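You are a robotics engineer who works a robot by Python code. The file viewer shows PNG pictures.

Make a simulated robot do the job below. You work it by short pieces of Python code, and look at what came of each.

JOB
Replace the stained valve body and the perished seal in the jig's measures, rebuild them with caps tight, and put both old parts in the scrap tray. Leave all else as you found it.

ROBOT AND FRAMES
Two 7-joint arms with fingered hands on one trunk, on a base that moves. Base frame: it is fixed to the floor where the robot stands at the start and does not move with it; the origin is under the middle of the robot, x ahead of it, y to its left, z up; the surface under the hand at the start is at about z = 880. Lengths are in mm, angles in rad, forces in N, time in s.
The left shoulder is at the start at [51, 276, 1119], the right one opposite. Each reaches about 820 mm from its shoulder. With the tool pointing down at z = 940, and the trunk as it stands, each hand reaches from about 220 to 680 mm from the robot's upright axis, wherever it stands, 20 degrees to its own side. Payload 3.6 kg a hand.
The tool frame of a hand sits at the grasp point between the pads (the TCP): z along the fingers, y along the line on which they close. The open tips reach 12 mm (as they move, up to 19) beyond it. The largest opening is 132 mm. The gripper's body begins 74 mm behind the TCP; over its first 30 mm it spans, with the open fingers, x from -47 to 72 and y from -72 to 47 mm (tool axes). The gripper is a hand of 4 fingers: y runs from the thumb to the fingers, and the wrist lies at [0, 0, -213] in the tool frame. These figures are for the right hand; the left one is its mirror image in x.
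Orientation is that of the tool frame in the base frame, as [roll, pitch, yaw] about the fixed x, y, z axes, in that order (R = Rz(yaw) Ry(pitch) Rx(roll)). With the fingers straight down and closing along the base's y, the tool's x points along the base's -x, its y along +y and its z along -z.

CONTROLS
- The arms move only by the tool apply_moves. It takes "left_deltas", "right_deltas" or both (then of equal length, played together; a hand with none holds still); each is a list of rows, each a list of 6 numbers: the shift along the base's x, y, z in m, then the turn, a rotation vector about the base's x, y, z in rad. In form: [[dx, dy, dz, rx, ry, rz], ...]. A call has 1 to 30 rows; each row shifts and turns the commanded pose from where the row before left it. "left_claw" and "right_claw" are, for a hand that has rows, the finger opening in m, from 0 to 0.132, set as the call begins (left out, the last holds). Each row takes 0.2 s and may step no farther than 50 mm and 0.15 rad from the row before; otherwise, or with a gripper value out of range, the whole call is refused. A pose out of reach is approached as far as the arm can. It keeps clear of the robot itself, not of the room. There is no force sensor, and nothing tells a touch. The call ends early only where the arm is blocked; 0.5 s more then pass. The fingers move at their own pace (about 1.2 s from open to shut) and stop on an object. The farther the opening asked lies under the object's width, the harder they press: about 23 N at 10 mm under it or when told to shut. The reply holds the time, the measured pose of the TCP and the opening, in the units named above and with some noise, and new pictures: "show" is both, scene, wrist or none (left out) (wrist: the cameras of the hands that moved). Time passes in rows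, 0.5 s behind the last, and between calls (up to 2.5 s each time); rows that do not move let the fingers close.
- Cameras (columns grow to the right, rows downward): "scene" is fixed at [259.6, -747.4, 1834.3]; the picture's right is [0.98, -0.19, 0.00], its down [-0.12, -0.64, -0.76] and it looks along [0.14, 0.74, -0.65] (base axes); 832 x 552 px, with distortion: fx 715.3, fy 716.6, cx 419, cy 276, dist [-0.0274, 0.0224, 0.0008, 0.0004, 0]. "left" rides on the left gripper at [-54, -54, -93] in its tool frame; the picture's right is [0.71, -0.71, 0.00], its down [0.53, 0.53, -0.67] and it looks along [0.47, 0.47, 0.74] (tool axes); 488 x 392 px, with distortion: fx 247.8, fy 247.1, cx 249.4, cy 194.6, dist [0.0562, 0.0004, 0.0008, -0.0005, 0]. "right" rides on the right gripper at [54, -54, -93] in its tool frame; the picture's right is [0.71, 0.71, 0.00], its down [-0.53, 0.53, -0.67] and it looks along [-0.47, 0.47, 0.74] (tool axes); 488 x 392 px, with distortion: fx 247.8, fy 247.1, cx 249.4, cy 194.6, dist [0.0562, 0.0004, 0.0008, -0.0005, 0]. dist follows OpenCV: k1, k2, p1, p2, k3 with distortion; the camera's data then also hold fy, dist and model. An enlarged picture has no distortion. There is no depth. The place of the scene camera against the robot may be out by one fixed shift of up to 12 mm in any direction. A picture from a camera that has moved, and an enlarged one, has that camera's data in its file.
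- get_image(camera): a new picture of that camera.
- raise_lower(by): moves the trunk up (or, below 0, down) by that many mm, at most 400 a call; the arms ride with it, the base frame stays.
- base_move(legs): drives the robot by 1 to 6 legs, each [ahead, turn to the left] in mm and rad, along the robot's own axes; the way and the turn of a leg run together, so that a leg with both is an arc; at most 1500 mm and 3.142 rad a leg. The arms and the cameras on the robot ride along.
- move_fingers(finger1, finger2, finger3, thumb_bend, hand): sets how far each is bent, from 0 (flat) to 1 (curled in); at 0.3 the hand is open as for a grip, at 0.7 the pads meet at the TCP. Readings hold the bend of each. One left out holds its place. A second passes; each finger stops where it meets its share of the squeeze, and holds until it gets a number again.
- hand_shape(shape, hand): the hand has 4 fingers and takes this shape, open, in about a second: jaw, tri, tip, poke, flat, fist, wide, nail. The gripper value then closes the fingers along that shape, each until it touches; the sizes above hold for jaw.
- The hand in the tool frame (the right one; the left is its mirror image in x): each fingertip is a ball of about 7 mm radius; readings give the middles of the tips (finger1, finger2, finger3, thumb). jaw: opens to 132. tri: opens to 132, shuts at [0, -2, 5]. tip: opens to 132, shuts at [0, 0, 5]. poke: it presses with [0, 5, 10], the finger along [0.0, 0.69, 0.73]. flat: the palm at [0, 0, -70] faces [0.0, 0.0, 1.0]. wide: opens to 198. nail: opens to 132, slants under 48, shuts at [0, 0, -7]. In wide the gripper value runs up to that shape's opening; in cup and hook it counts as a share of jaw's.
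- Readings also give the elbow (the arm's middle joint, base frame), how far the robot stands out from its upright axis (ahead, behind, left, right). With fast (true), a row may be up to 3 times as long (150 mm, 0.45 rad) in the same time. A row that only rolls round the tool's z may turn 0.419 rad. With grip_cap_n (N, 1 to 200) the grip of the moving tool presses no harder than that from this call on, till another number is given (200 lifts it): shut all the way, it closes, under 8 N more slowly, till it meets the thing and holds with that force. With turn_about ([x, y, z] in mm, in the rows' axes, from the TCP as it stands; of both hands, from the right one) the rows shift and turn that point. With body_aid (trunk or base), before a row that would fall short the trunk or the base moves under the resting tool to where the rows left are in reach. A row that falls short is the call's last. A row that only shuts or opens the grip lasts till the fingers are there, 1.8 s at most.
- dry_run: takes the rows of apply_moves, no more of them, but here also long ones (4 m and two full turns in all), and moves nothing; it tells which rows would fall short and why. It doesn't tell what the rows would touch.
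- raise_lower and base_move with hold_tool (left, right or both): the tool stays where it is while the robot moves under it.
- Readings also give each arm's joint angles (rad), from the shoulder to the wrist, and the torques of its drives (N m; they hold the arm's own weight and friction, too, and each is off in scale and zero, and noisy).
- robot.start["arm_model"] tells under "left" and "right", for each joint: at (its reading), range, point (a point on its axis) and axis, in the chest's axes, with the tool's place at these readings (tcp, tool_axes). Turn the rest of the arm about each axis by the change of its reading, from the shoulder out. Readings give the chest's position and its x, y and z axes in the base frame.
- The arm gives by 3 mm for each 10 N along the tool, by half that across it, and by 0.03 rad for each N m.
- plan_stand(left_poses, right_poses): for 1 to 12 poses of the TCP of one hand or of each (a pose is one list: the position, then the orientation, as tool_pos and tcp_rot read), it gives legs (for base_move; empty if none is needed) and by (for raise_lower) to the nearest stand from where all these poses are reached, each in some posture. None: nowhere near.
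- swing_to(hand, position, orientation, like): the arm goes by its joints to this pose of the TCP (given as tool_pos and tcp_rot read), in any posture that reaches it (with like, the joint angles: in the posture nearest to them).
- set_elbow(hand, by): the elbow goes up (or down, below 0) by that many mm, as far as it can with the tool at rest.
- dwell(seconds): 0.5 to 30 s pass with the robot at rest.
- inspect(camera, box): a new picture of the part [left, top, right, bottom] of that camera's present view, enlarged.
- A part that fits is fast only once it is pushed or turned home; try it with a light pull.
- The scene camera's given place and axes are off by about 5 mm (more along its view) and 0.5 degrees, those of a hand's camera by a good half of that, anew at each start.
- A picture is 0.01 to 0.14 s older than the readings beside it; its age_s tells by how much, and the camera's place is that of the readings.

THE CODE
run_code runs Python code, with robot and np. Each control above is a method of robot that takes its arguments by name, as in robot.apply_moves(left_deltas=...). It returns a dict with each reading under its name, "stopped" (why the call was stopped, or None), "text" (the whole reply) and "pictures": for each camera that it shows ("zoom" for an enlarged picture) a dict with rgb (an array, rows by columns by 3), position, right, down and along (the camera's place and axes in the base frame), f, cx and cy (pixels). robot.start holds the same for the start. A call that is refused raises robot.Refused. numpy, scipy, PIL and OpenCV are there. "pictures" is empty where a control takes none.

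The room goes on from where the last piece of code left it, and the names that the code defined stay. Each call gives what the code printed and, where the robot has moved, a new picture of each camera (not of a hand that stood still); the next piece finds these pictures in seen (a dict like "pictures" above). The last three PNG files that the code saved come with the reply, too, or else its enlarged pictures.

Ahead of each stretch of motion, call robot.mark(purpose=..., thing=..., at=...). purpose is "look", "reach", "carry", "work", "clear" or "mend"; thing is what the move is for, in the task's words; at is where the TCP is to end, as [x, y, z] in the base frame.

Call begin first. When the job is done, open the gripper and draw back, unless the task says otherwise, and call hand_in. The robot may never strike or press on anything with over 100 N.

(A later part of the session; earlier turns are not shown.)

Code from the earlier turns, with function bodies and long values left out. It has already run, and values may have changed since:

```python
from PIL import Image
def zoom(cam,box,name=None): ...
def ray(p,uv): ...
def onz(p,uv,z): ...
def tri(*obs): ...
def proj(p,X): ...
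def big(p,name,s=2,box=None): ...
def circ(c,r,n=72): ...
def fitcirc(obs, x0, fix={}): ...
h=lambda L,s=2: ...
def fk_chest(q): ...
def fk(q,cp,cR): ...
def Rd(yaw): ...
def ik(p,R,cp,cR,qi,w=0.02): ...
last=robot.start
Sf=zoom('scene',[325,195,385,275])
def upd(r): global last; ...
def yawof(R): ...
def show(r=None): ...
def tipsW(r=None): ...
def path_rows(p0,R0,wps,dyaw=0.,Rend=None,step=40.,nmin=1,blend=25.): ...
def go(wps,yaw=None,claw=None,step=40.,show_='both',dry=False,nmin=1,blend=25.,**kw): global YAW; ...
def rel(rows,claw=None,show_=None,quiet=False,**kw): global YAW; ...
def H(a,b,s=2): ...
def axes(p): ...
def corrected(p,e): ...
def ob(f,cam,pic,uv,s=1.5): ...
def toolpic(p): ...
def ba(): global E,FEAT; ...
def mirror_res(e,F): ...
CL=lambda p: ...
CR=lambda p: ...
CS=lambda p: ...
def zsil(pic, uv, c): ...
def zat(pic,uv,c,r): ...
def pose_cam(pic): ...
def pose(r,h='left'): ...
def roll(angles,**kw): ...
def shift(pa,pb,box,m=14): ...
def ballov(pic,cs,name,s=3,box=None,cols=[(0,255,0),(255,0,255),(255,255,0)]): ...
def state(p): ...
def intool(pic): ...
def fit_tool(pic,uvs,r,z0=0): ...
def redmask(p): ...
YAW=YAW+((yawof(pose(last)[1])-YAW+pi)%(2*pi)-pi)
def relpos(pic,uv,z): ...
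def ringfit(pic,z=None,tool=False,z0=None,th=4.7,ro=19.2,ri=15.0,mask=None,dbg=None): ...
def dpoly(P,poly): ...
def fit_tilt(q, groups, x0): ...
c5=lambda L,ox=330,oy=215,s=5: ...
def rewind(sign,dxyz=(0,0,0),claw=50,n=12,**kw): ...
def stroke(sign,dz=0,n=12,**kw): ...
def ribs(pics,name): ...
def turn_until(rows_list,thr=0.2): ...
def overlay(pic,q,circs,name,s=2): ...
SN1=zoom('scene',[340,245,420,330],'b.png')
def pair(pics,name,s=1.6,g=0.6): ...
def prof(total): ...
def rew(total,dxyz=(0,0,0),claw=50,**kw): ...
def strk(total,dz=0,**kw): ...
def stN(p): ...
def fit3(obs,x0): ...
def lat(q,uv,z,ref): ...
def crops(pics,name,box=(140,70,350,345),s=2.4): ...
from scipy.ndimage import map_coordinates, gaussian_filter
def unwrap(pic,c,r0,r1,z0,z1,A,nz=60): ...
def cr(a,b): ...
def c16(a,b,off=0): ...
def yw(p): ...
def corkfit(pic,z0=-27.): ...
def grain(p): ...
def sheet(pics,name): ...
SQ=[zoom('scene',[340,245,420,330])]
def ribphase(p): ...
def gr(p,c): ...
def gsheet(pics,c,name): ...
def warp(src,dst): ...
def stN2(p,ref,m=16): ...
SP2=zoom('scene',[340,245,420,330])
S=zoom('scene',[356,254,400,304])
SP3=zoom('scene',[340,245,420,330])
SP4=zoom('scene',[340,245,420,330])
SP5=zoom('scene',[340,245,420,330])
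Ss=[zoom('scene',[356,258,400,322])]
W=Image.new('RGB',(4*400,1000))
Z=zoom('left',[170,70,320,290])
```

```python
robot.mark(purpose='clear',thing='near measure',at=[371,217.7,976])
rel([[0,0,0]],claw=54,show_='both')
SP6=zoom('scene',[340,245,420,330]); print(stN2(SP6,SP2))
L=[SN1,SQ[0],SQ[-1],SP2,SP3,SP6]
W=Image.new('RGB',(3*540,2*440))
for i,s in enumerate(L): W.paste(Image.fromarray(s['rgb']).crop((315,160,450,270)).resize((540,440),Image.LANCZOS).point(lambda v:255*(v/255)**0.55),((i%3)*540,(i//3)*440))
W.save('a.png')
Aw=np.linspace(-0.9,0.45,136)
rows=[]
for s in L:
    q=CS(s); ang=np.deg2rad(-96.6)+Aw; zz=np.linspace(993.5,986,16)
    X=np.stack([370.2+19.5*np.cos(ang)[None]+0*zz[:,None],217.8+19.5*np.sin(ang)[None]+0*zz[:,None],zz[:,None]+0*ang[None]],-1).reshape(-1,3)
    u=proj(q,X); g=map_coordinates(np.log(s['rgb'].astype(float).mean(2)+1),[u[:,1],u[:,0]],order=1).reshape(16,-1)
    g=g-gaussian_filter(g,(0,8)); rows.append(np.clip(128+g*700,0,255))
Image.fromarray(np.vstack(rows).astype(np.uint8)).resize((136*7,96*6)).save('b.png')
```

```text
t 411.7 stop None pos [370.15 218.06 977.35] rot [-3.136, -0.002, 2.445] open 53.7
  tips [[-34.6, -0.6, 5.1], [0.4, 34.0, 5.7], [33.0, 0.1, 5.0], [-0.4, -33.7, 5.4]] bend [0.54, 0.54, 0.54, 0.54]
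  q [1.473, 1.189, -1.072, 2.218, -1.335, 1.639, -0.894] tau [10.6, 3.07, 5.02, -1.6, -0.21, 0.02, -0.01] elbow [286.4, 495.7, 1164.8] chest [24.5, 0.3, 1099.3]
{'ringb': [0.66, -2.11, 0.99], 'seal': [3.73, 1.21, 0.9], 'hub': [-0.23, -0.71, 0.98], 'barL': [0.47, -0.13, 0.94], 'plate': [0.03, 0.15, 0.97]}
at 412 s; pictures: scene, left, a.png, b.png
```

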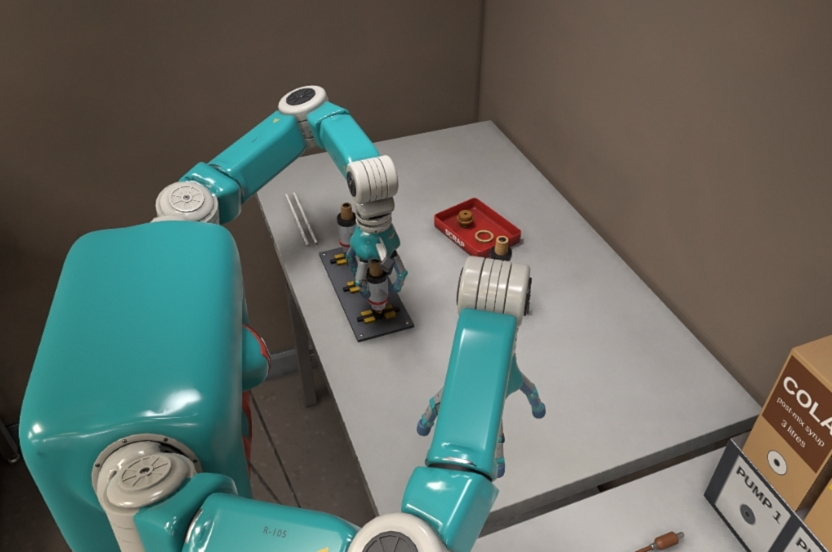

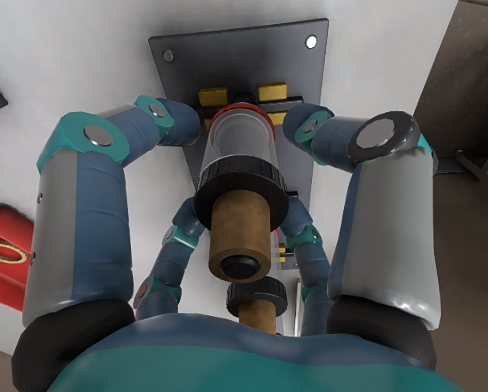

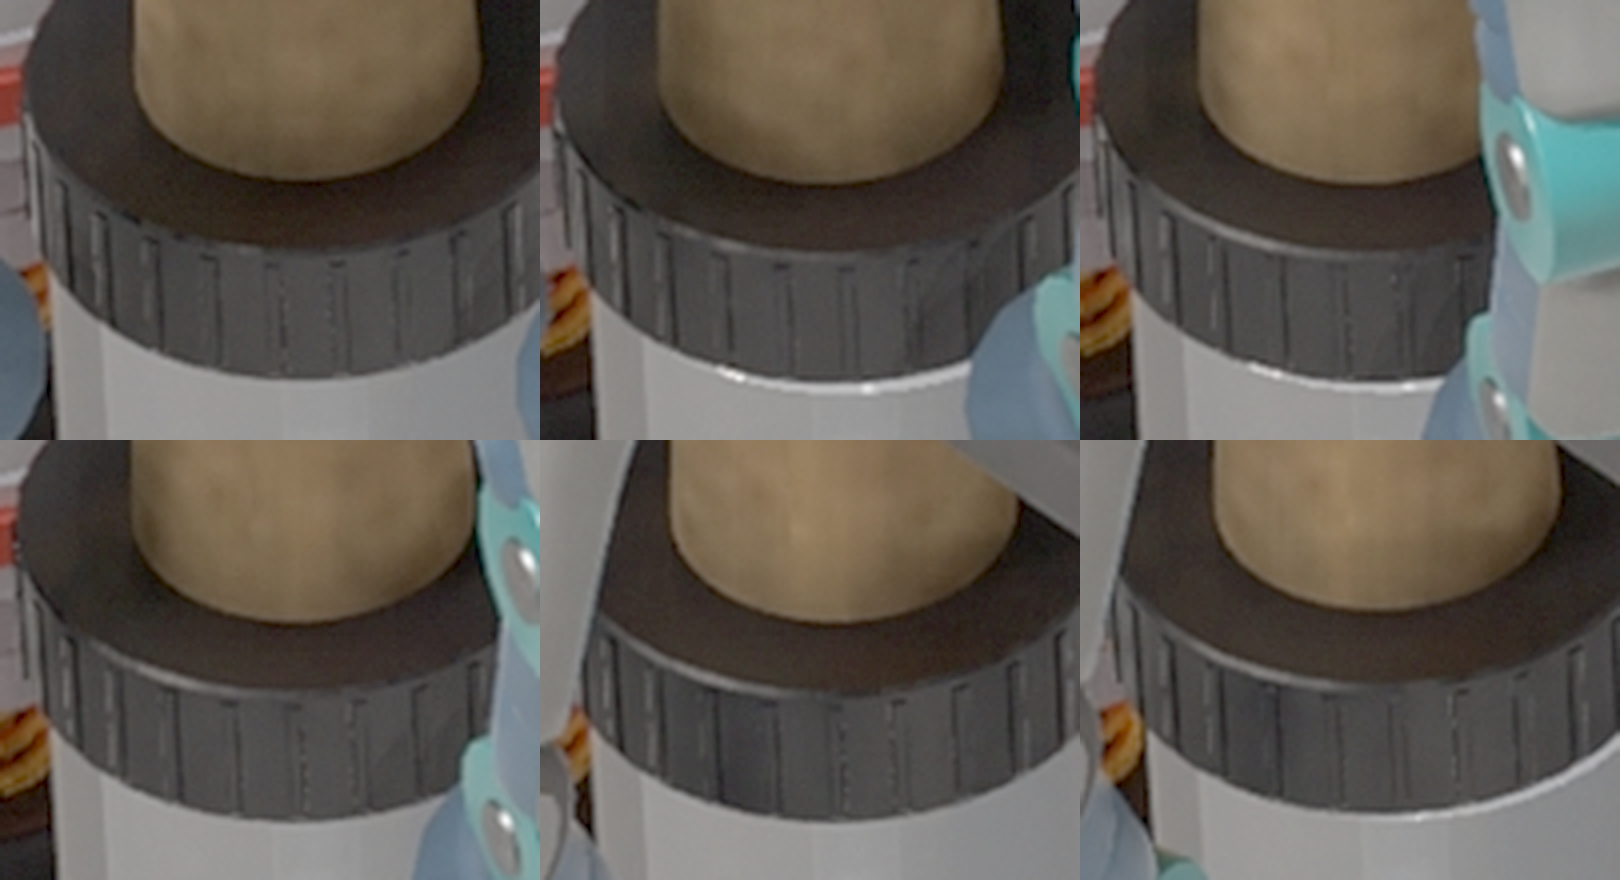

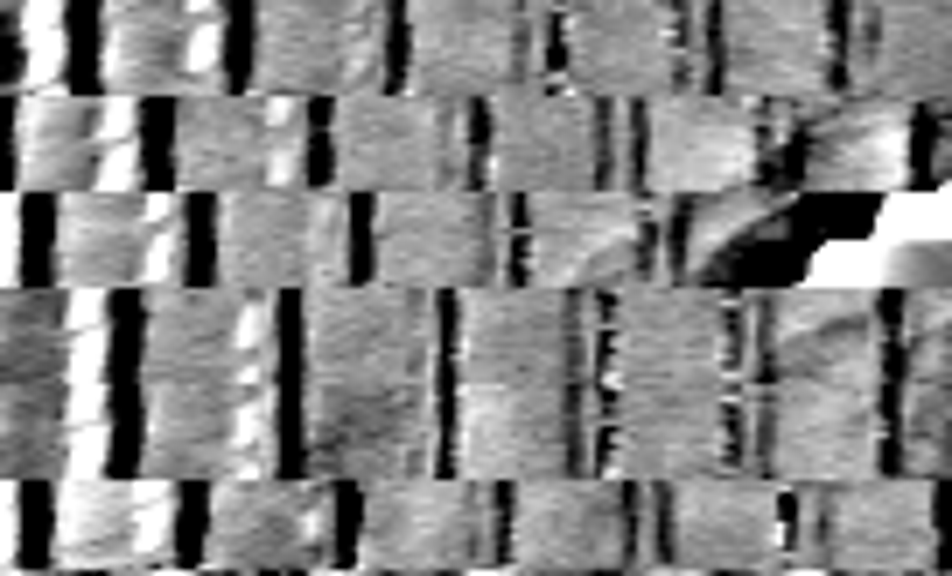

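```python
robot.mark(purpose='work',thing='final tightening of the near cap',at=[370.4,218.2,993.3])
go([[370.4,218.2,993.2]],yaw=3.0,step=10,claw=50,show_='wrist')
Z=zoom('left',[150,90,330,270]); c,e=corkfit(Z); print('cork in hand',c,e); big(Z,'a.png',2)
SP7=zoom('scene',[340,245,420,330]); print(stN2(SP7,SN1))
```

```text
t 413.1 stop None pos [371.74 217.83 993.52] rot [-3.142, 0.001, 3.008] open 49.6
  tips [[-31.7, -0.2, 5.5], [0.2, 30.9, 4.4], [31.7, 0.2, 6.3], [-0.1, -30.7, 4.4]] bend [0.55, 0.55, 0.55, 0.55]
  q [1.527, 1.201, -1.08, 2.204, -1.293, 1.646, -0.342] tau [10.98, 2.53, 5.07, -2.0, -0.27, -0.13, 0.03] elbow [285.1, 494.2, 1177.1] chest [24.3, 0.8, 1099.1]
cork in hand [  1.73   1.61 -27.42] 0.08996166603049005
{'ringb': [-16.0, -6.0, 0.61], 'seal': [3.05, -0.07, 0.68], 'hub': [-0.3, -0.86, 0.98], 'barL': [-0.15, -1.1, 0.97], 'plate': [0.1, -0.07, 0.97]}
at 413 s; pictures: scene, left, a.png
```

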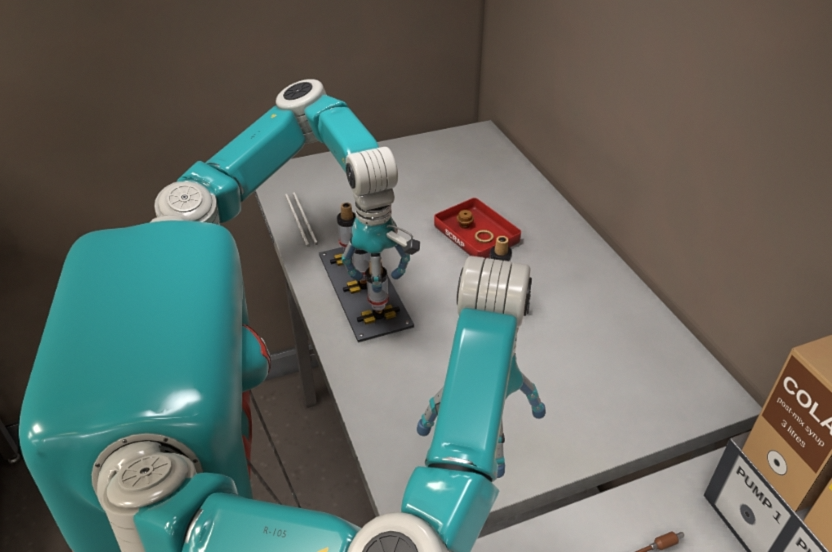

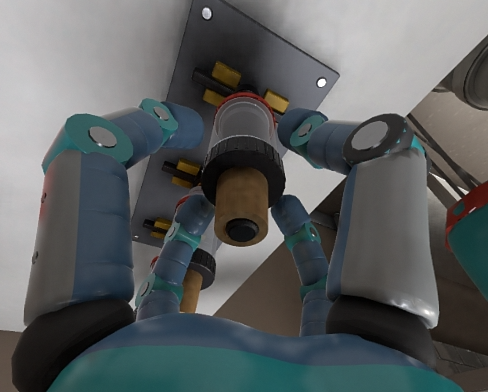

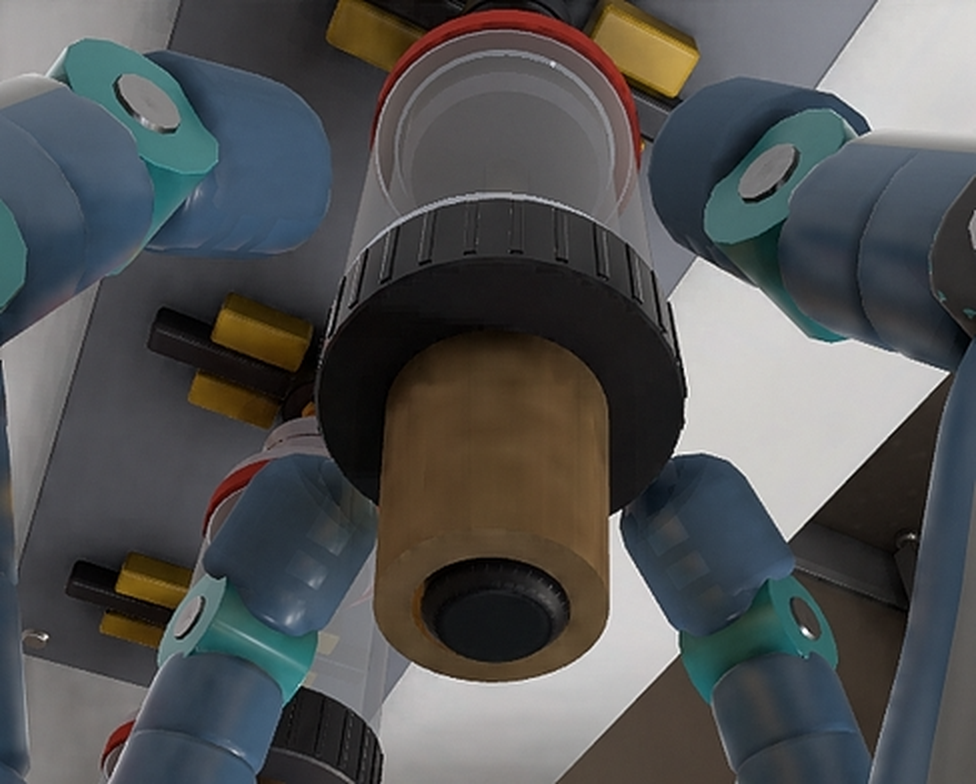

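```python
uv=h([(500,256),(425,268),(360,303),(325,355),(317,400),(328,450),(352,483),(378,503),(575,268),(640,305),(677,360),(686,405),(672,458),(645,490),(610,512)])
ct,e=fitcirc([(intool(Z),uv)],[0,0,-1.8,19.3],{2:-1.8}); p,R=pose(last); d=R@np.r_[ct[:2],0]; print(ct,e,d)
rel([[d[0]*0.8,d[1]*0.8,0],[0,0,0],[0,0,0]],claw=0,grip_cap_n=8,show_='wrist')
Q3=[zoom('left',[150,90,330,270])]
roll([-0.08,-0.08],show_='wrist'); print('cmd',YAW)
Q3.append(zoom('left',[150,90,330,270])); crops(Q3,'a.png'); print([ribphase(p) for p in Q3])
```

```text
[ 1.    0.21 -1.8  19.29] 0.16 [-0.96  0.35 -0.  ]
t 414.6 stop None pos [371.76 218.1  995.09] rot [-3.14, 0.005, 3.003] open 32.5
  tips [[-18.6, 0.0, 7.7], [-0.5, 26.8, 5.7], [26.6, -0.1, 6.4], [0.1, -25.3, 5.9]] bend [0.62, 0.58, 0.57, 0.6]
  q [1.529, 1.204, -1.077, 2.208, -1.293, 1.646, -0.344] tau [8.0, 2.06, 3.36, -0.83, 0.46, 0.15, -0.05] elbow [282.6, 494.6, 1180.2] chest [24.3, 0.6, 1099.2]
t 415.9 stop None pos [370.88 217.86 995.16] rot [3.141, 0.003, 2.848] open 25.8
  tips [[-19.8, 0.2, 6.6], [0.2, 21.2, 6.3], [21.2, 0.3, 5.3], [-0.1, -20.5, 5.7]] bend [0.61, 0.61, 0.61, 0.62]
  q [1.541, 1.206, -1.087, 2.206, -1.285, 1.644, -0.503] tau [8.31, 1.96, 3.56, -1.38, -0.21, -0.07, -0.06] elbow [281.3, 492.5, 1181.2] chest [23.7, -0.4, 1097.7]
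cmd 2.84
[-0.099, -0.048]
at 416 s; pictures: scene, left, a.png
```

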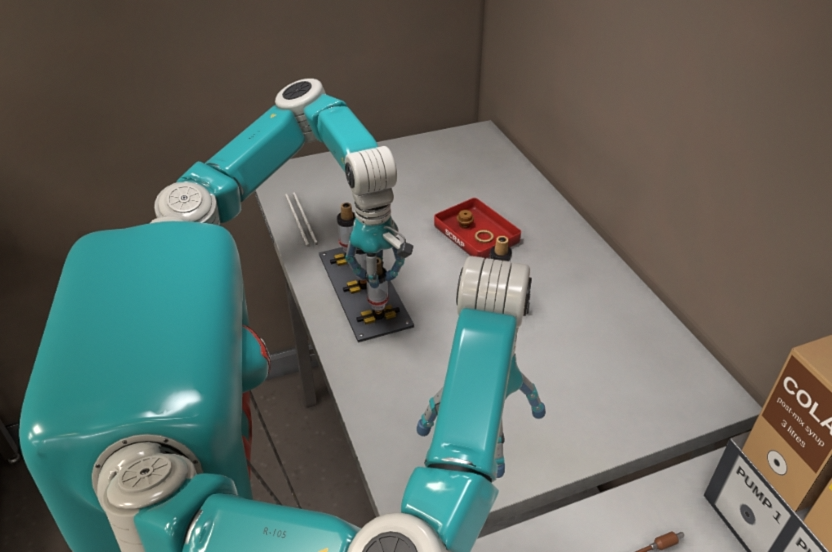

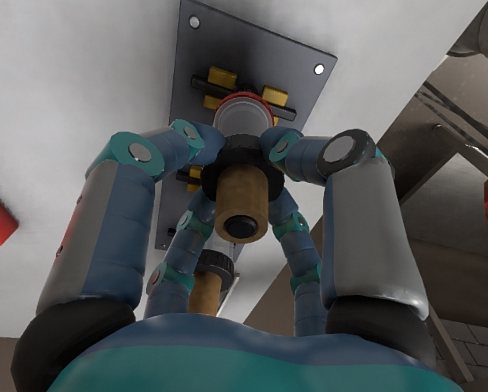

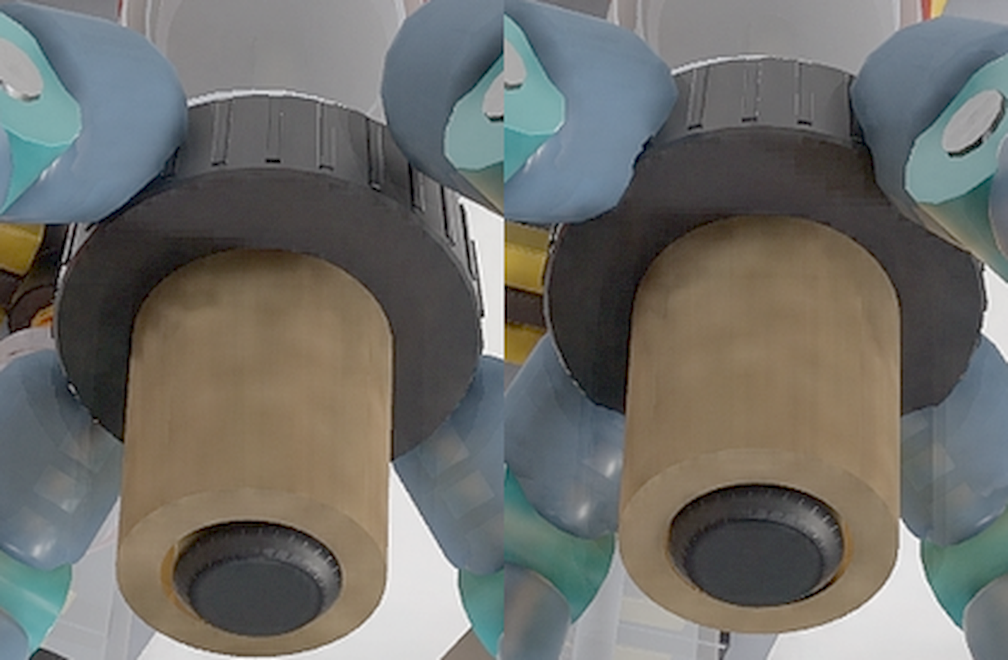

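```python
roll([-0.2,-0.25,-0.15],show_='wrist')
Q3.append(zoom('left',[150,90,330,270]))
robot.mark(purpose='clear',thing='cap of the near measure',at=[370.8,218,1060])
rel([[0,0,0]],claw=54,show_='both')
Q3.append(zoom('left',[150,90,330,270])); crops(Q3[1:],'a.png')
SP8=zoom('scene',[340,245,420,330]); print(stN2(SP8,SN1)); print(shift(SN1,SP8,(362,84,412,120),8))
pair([SN1,SP8],'b.png',s=1,g=0.7)
```

```text
t 417.3 stop None pos [370.96 217.89 994.37] rot [3.137, 0.003, 2.242] open 25.1
  tips [[-19.8, 0.2, 6.6], [-0.6, 20.4, 5.4], [21.2, 0.3, 5.3], [-0.1, -20.5, 5.7]] bend [0.62, 0.62, 0.62, 0.63]
  q [1.491, 1.187, -1.023, 2.206, -1.302, 1.682, -1.094] tau [8.9, 2.41, 4.13, -1.7, -0.06, -0.06, -0.07] elbow [286.8, 491.8, 1170.2] chest [23.7, -0.5, 1097.7]
t 418.7 stop None pos [371.36 217.43 993.25] rot [3.141, 0.002, 2.243] open 52.7
  tips [[-33.6, -0.5, 4.6], [-0.6, 34.5, 6.5], [34.1, 0.2, 5.0], [0.3, -33.7, 4.4]] bend [0.54, 0.54, 0.54, 0.54]
  q [1.487, 1.187, -1.025, 2.206, -1.304, 1.679, -1.094] tau [10.53, 3.25, 5.52, -2.09, -0.13, -0.03, 0.02] elbow [285.7, 490.9, 1167.4] chest [24.0, -0.2, 1097.7]
{'ringb': [-1.51, 0.02, 0.99], 'seal': [-1.39, -1.74, 0.75], 'hub': [-0.16, -0.29, 0.99], 'barL': [-0.78, -1.03, 0.96], 'plate': [0.02, -0.04, 0.99]}
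[-1.18 -1.36  0.3 ]
at 419 s; pictures: scene, left, a.png, b.png
```

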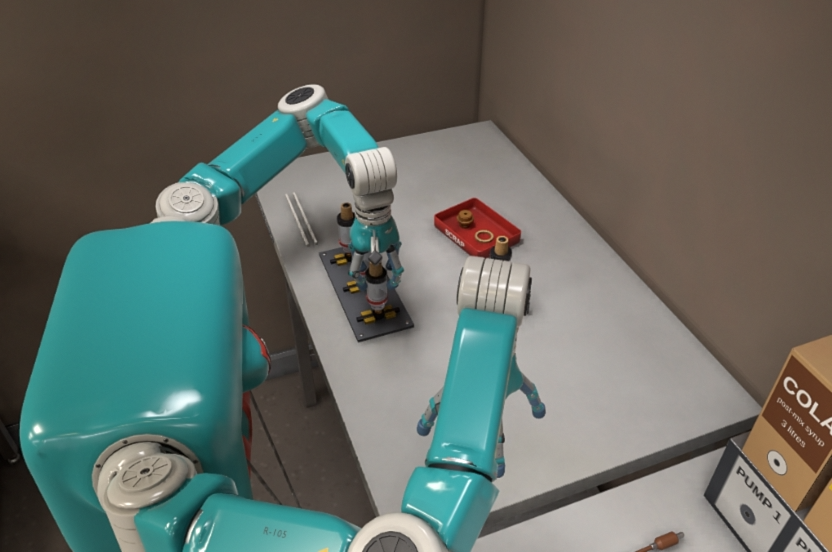

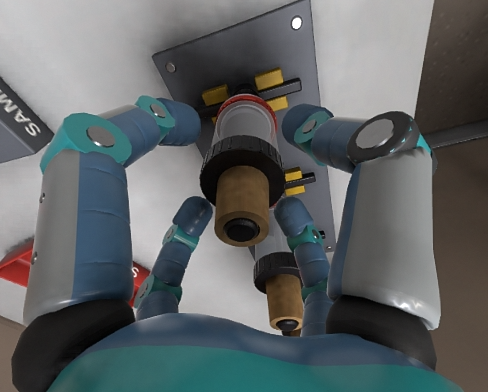

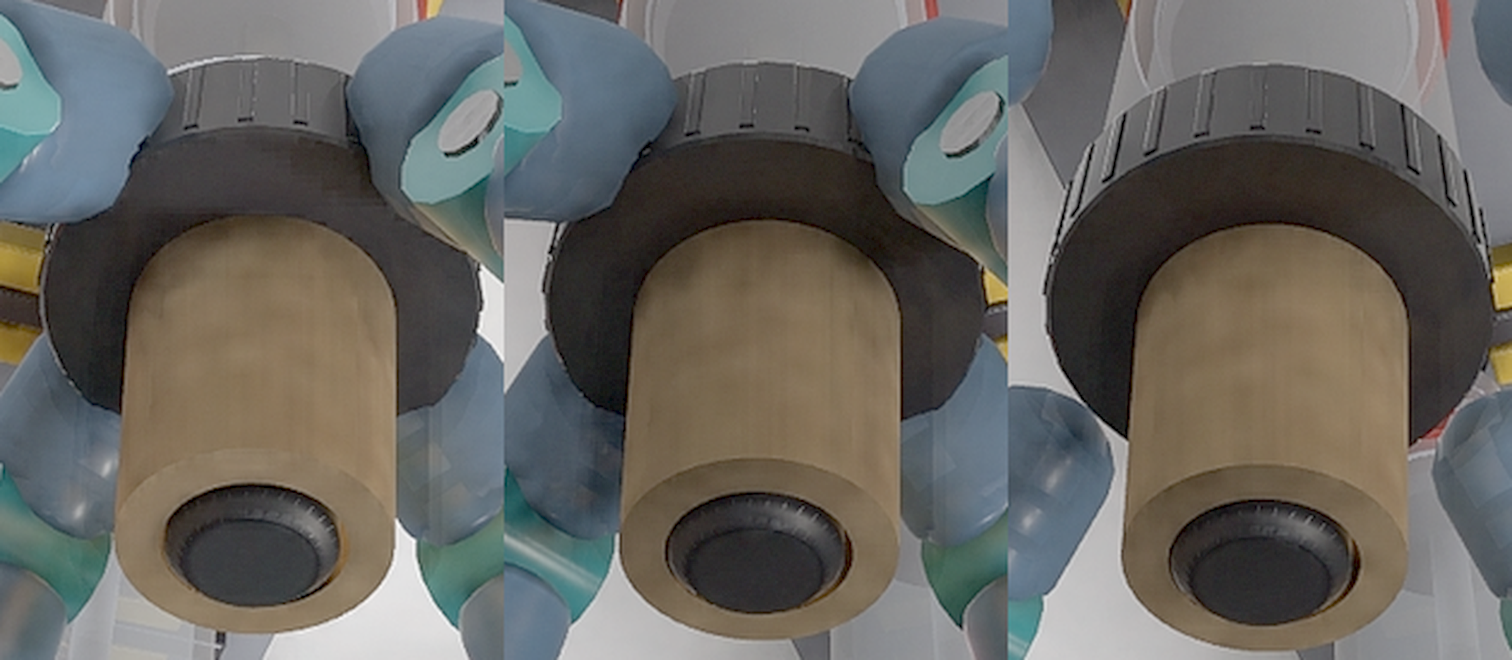

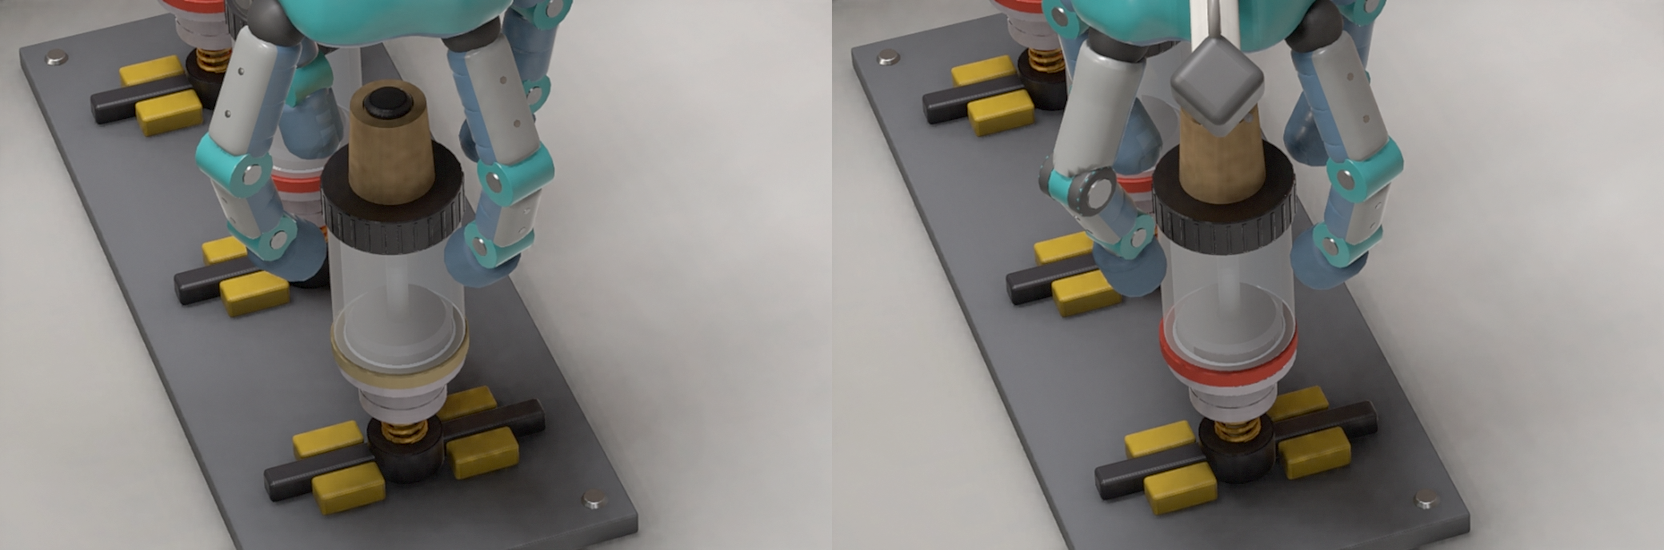

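```python
robot.mark(purpose='clear',thing='hand away from the jig',at=[445,200,1130])
go([[371,217.8,1075],[445,200,1130]],yaw=2.7,claw=132,step=34,blend=30)
FA=zoom('scene',[305,190,425,345]); big(FA,'a.png',2)
FB=zoom('scene',[420,180,545,285],'b.png')
F1=zoom('scene',[310,190,390,275]); N9=zoom('scene',[340,245,420,330])
print('near',stN2(N9,SN1),shift(SN1,N9,(362,84,412,120),8))
Fw=warp(F1,Sf)
print('far',{k:np.round(shift(Sf,Fw,b,8),2).tolist() for k,b in dict(dome=(330,52,380,90),ringb=(335,205,400,228),hub=(345,440,392,465),block=(288,436,365,492),middome=(425,232,480,272)).items()})
big(last['pictures']['left'],'c.png',2)
```

```text
t 420.5 stop None pos [ 443.86  199.89 1129.56] rot [-3.14, -0.001, 2.702] open 131.7
  tips [[-73.3, 0.1, 5.3], [0.6, 73.0, 4.8], [73.2, -0.6, 4.2], [0.9, -73.1, 4.9]] bend [0.3, 0.3, 0.3, 0.3]
  q [1.923, 1.072, -1.218, 1.676, -1.101, 1.829, -0.902] tau [11.01, 1.93, 5.47, -2.27, -0.22, -0.08, 0.04] elbow [295.5, 435.5, 1260.5] chest [24.0, 0.3, 1096.1]
near {'ringb': [-1.62, 0.04, 0.99], 'seal': [-1.26, -1.88, 0.37], 'hub': [-0.53, -1.19, 0.98], 'barL': [-0.92, -1.04, 0.94], 'plate': [0.15, -0.43, 0.86]} [-1.34 -0.98  0.89]
far {'dome': [0.15, -0.09, 0.8], 'ringb': [-0.44, 0.34, 0.99], 'hub': [0.07, -0.09, 1.0], 'block': [0.02, -0.2, 0.98], 'middome': [0.18, 0.05, 1.0]}
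at 421 s; pictures: scene, left, a.png, b.png, c.png
```

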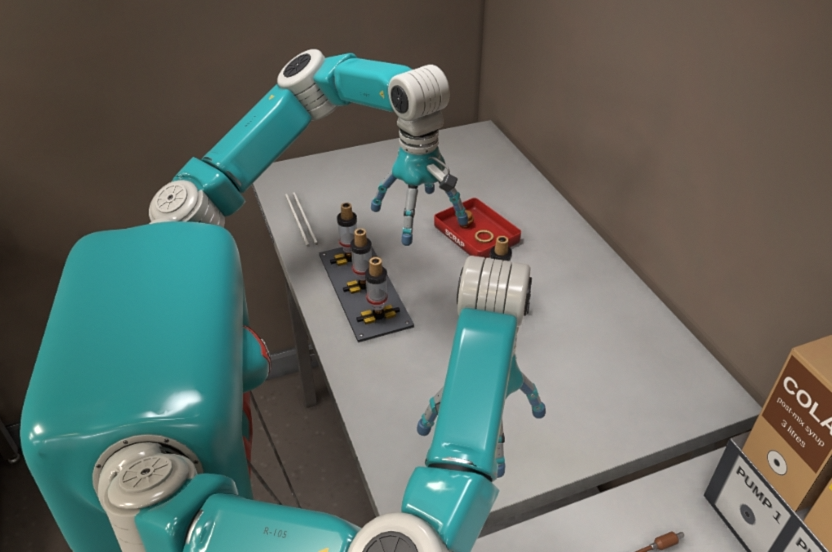

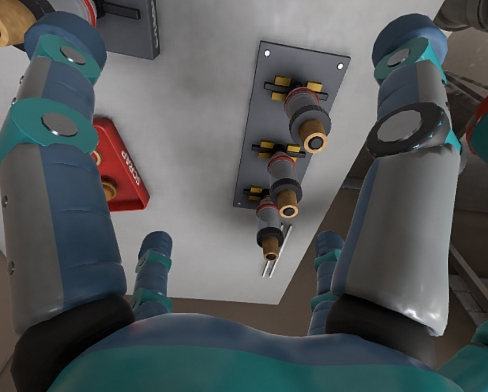

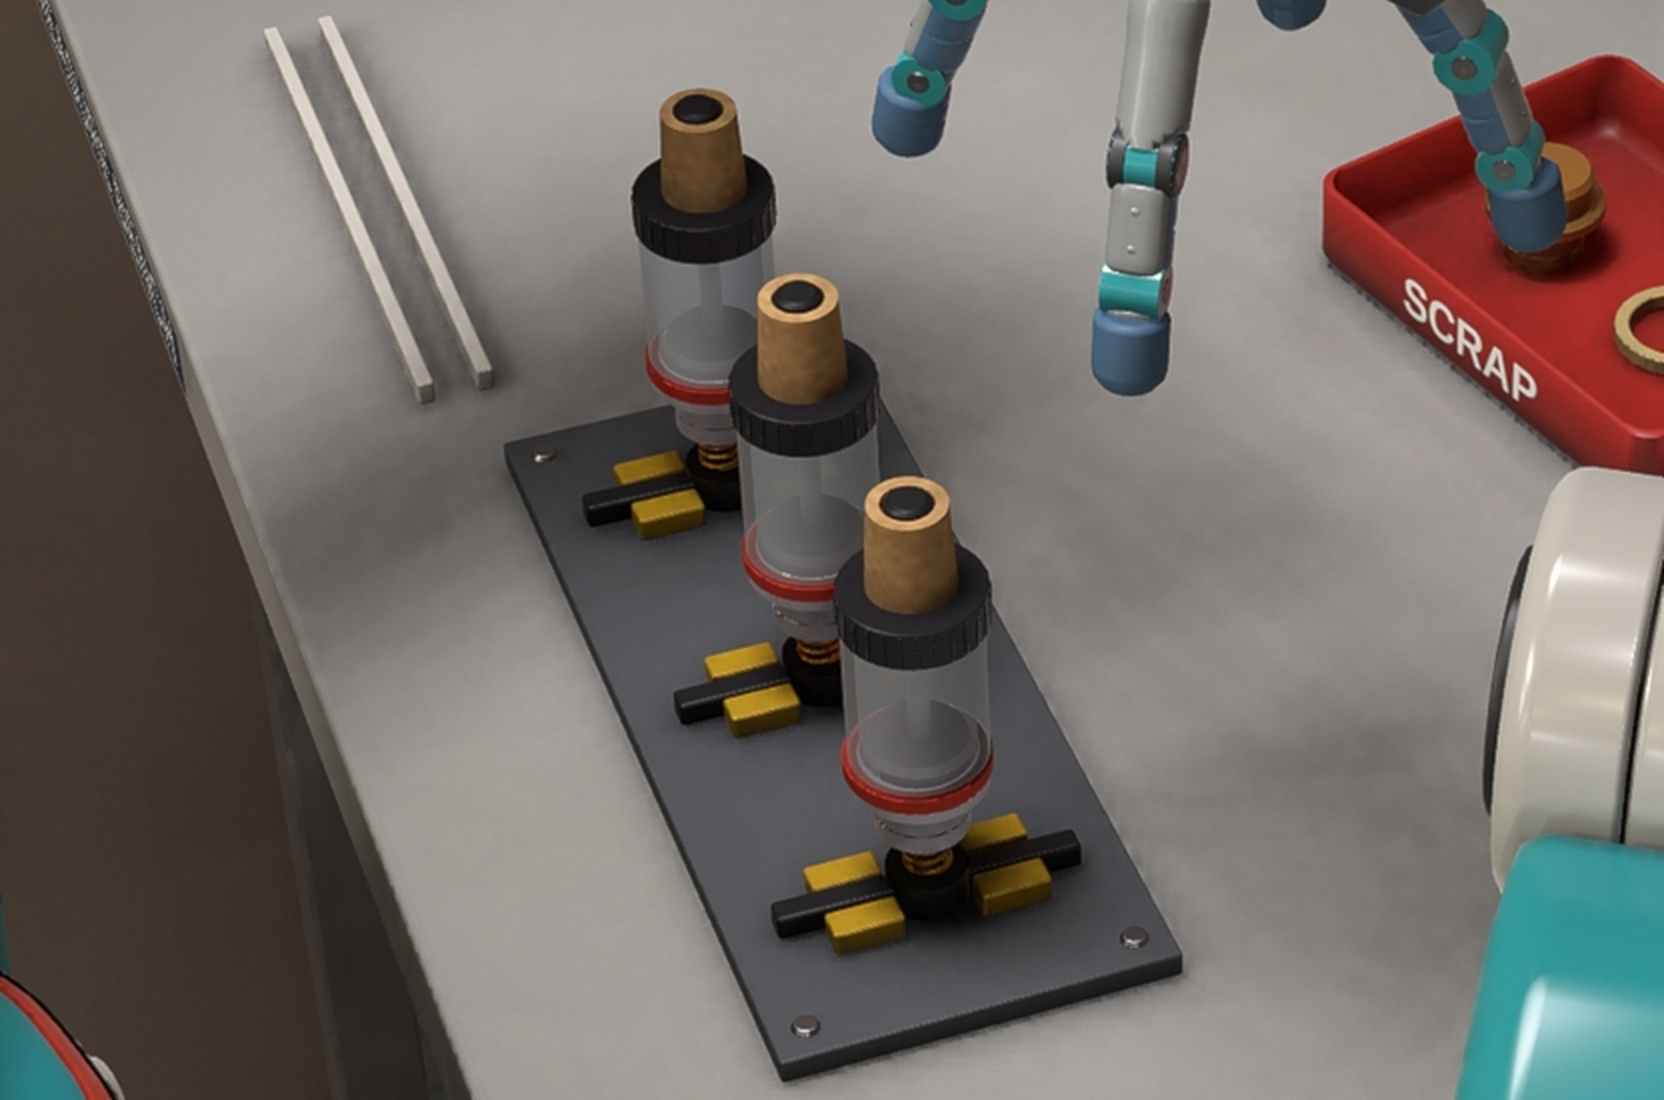

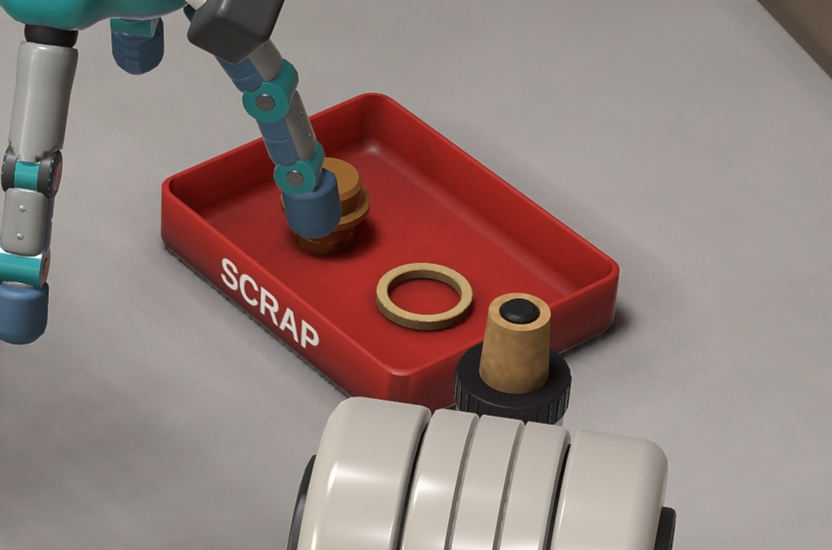

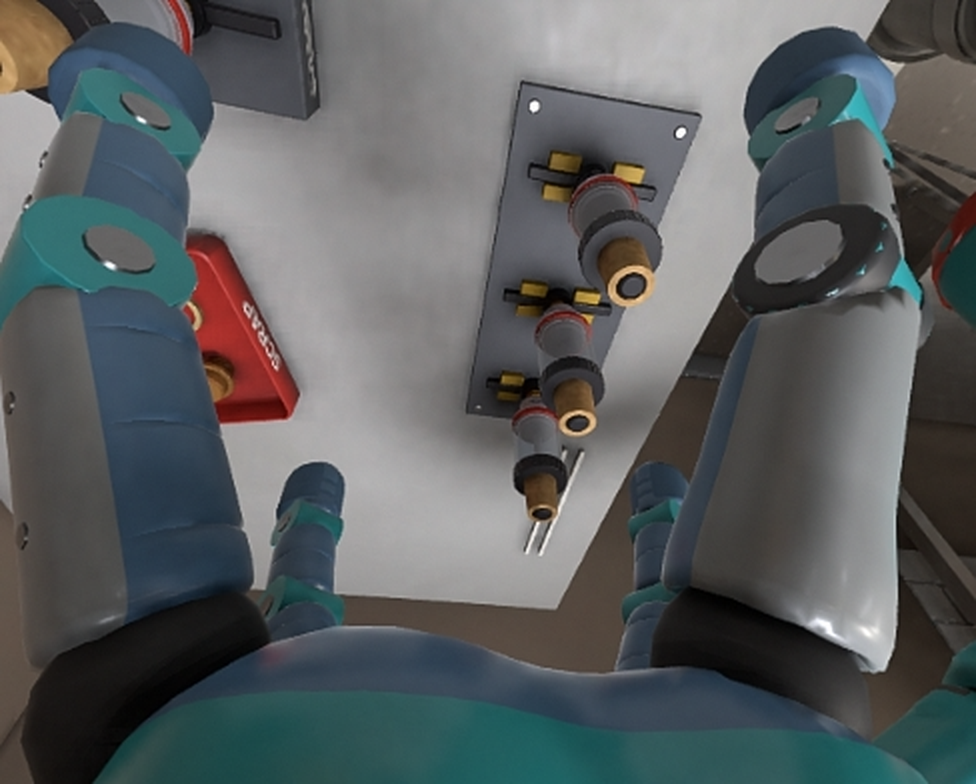

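Request:
hand_in()

```text
Handed in.
```

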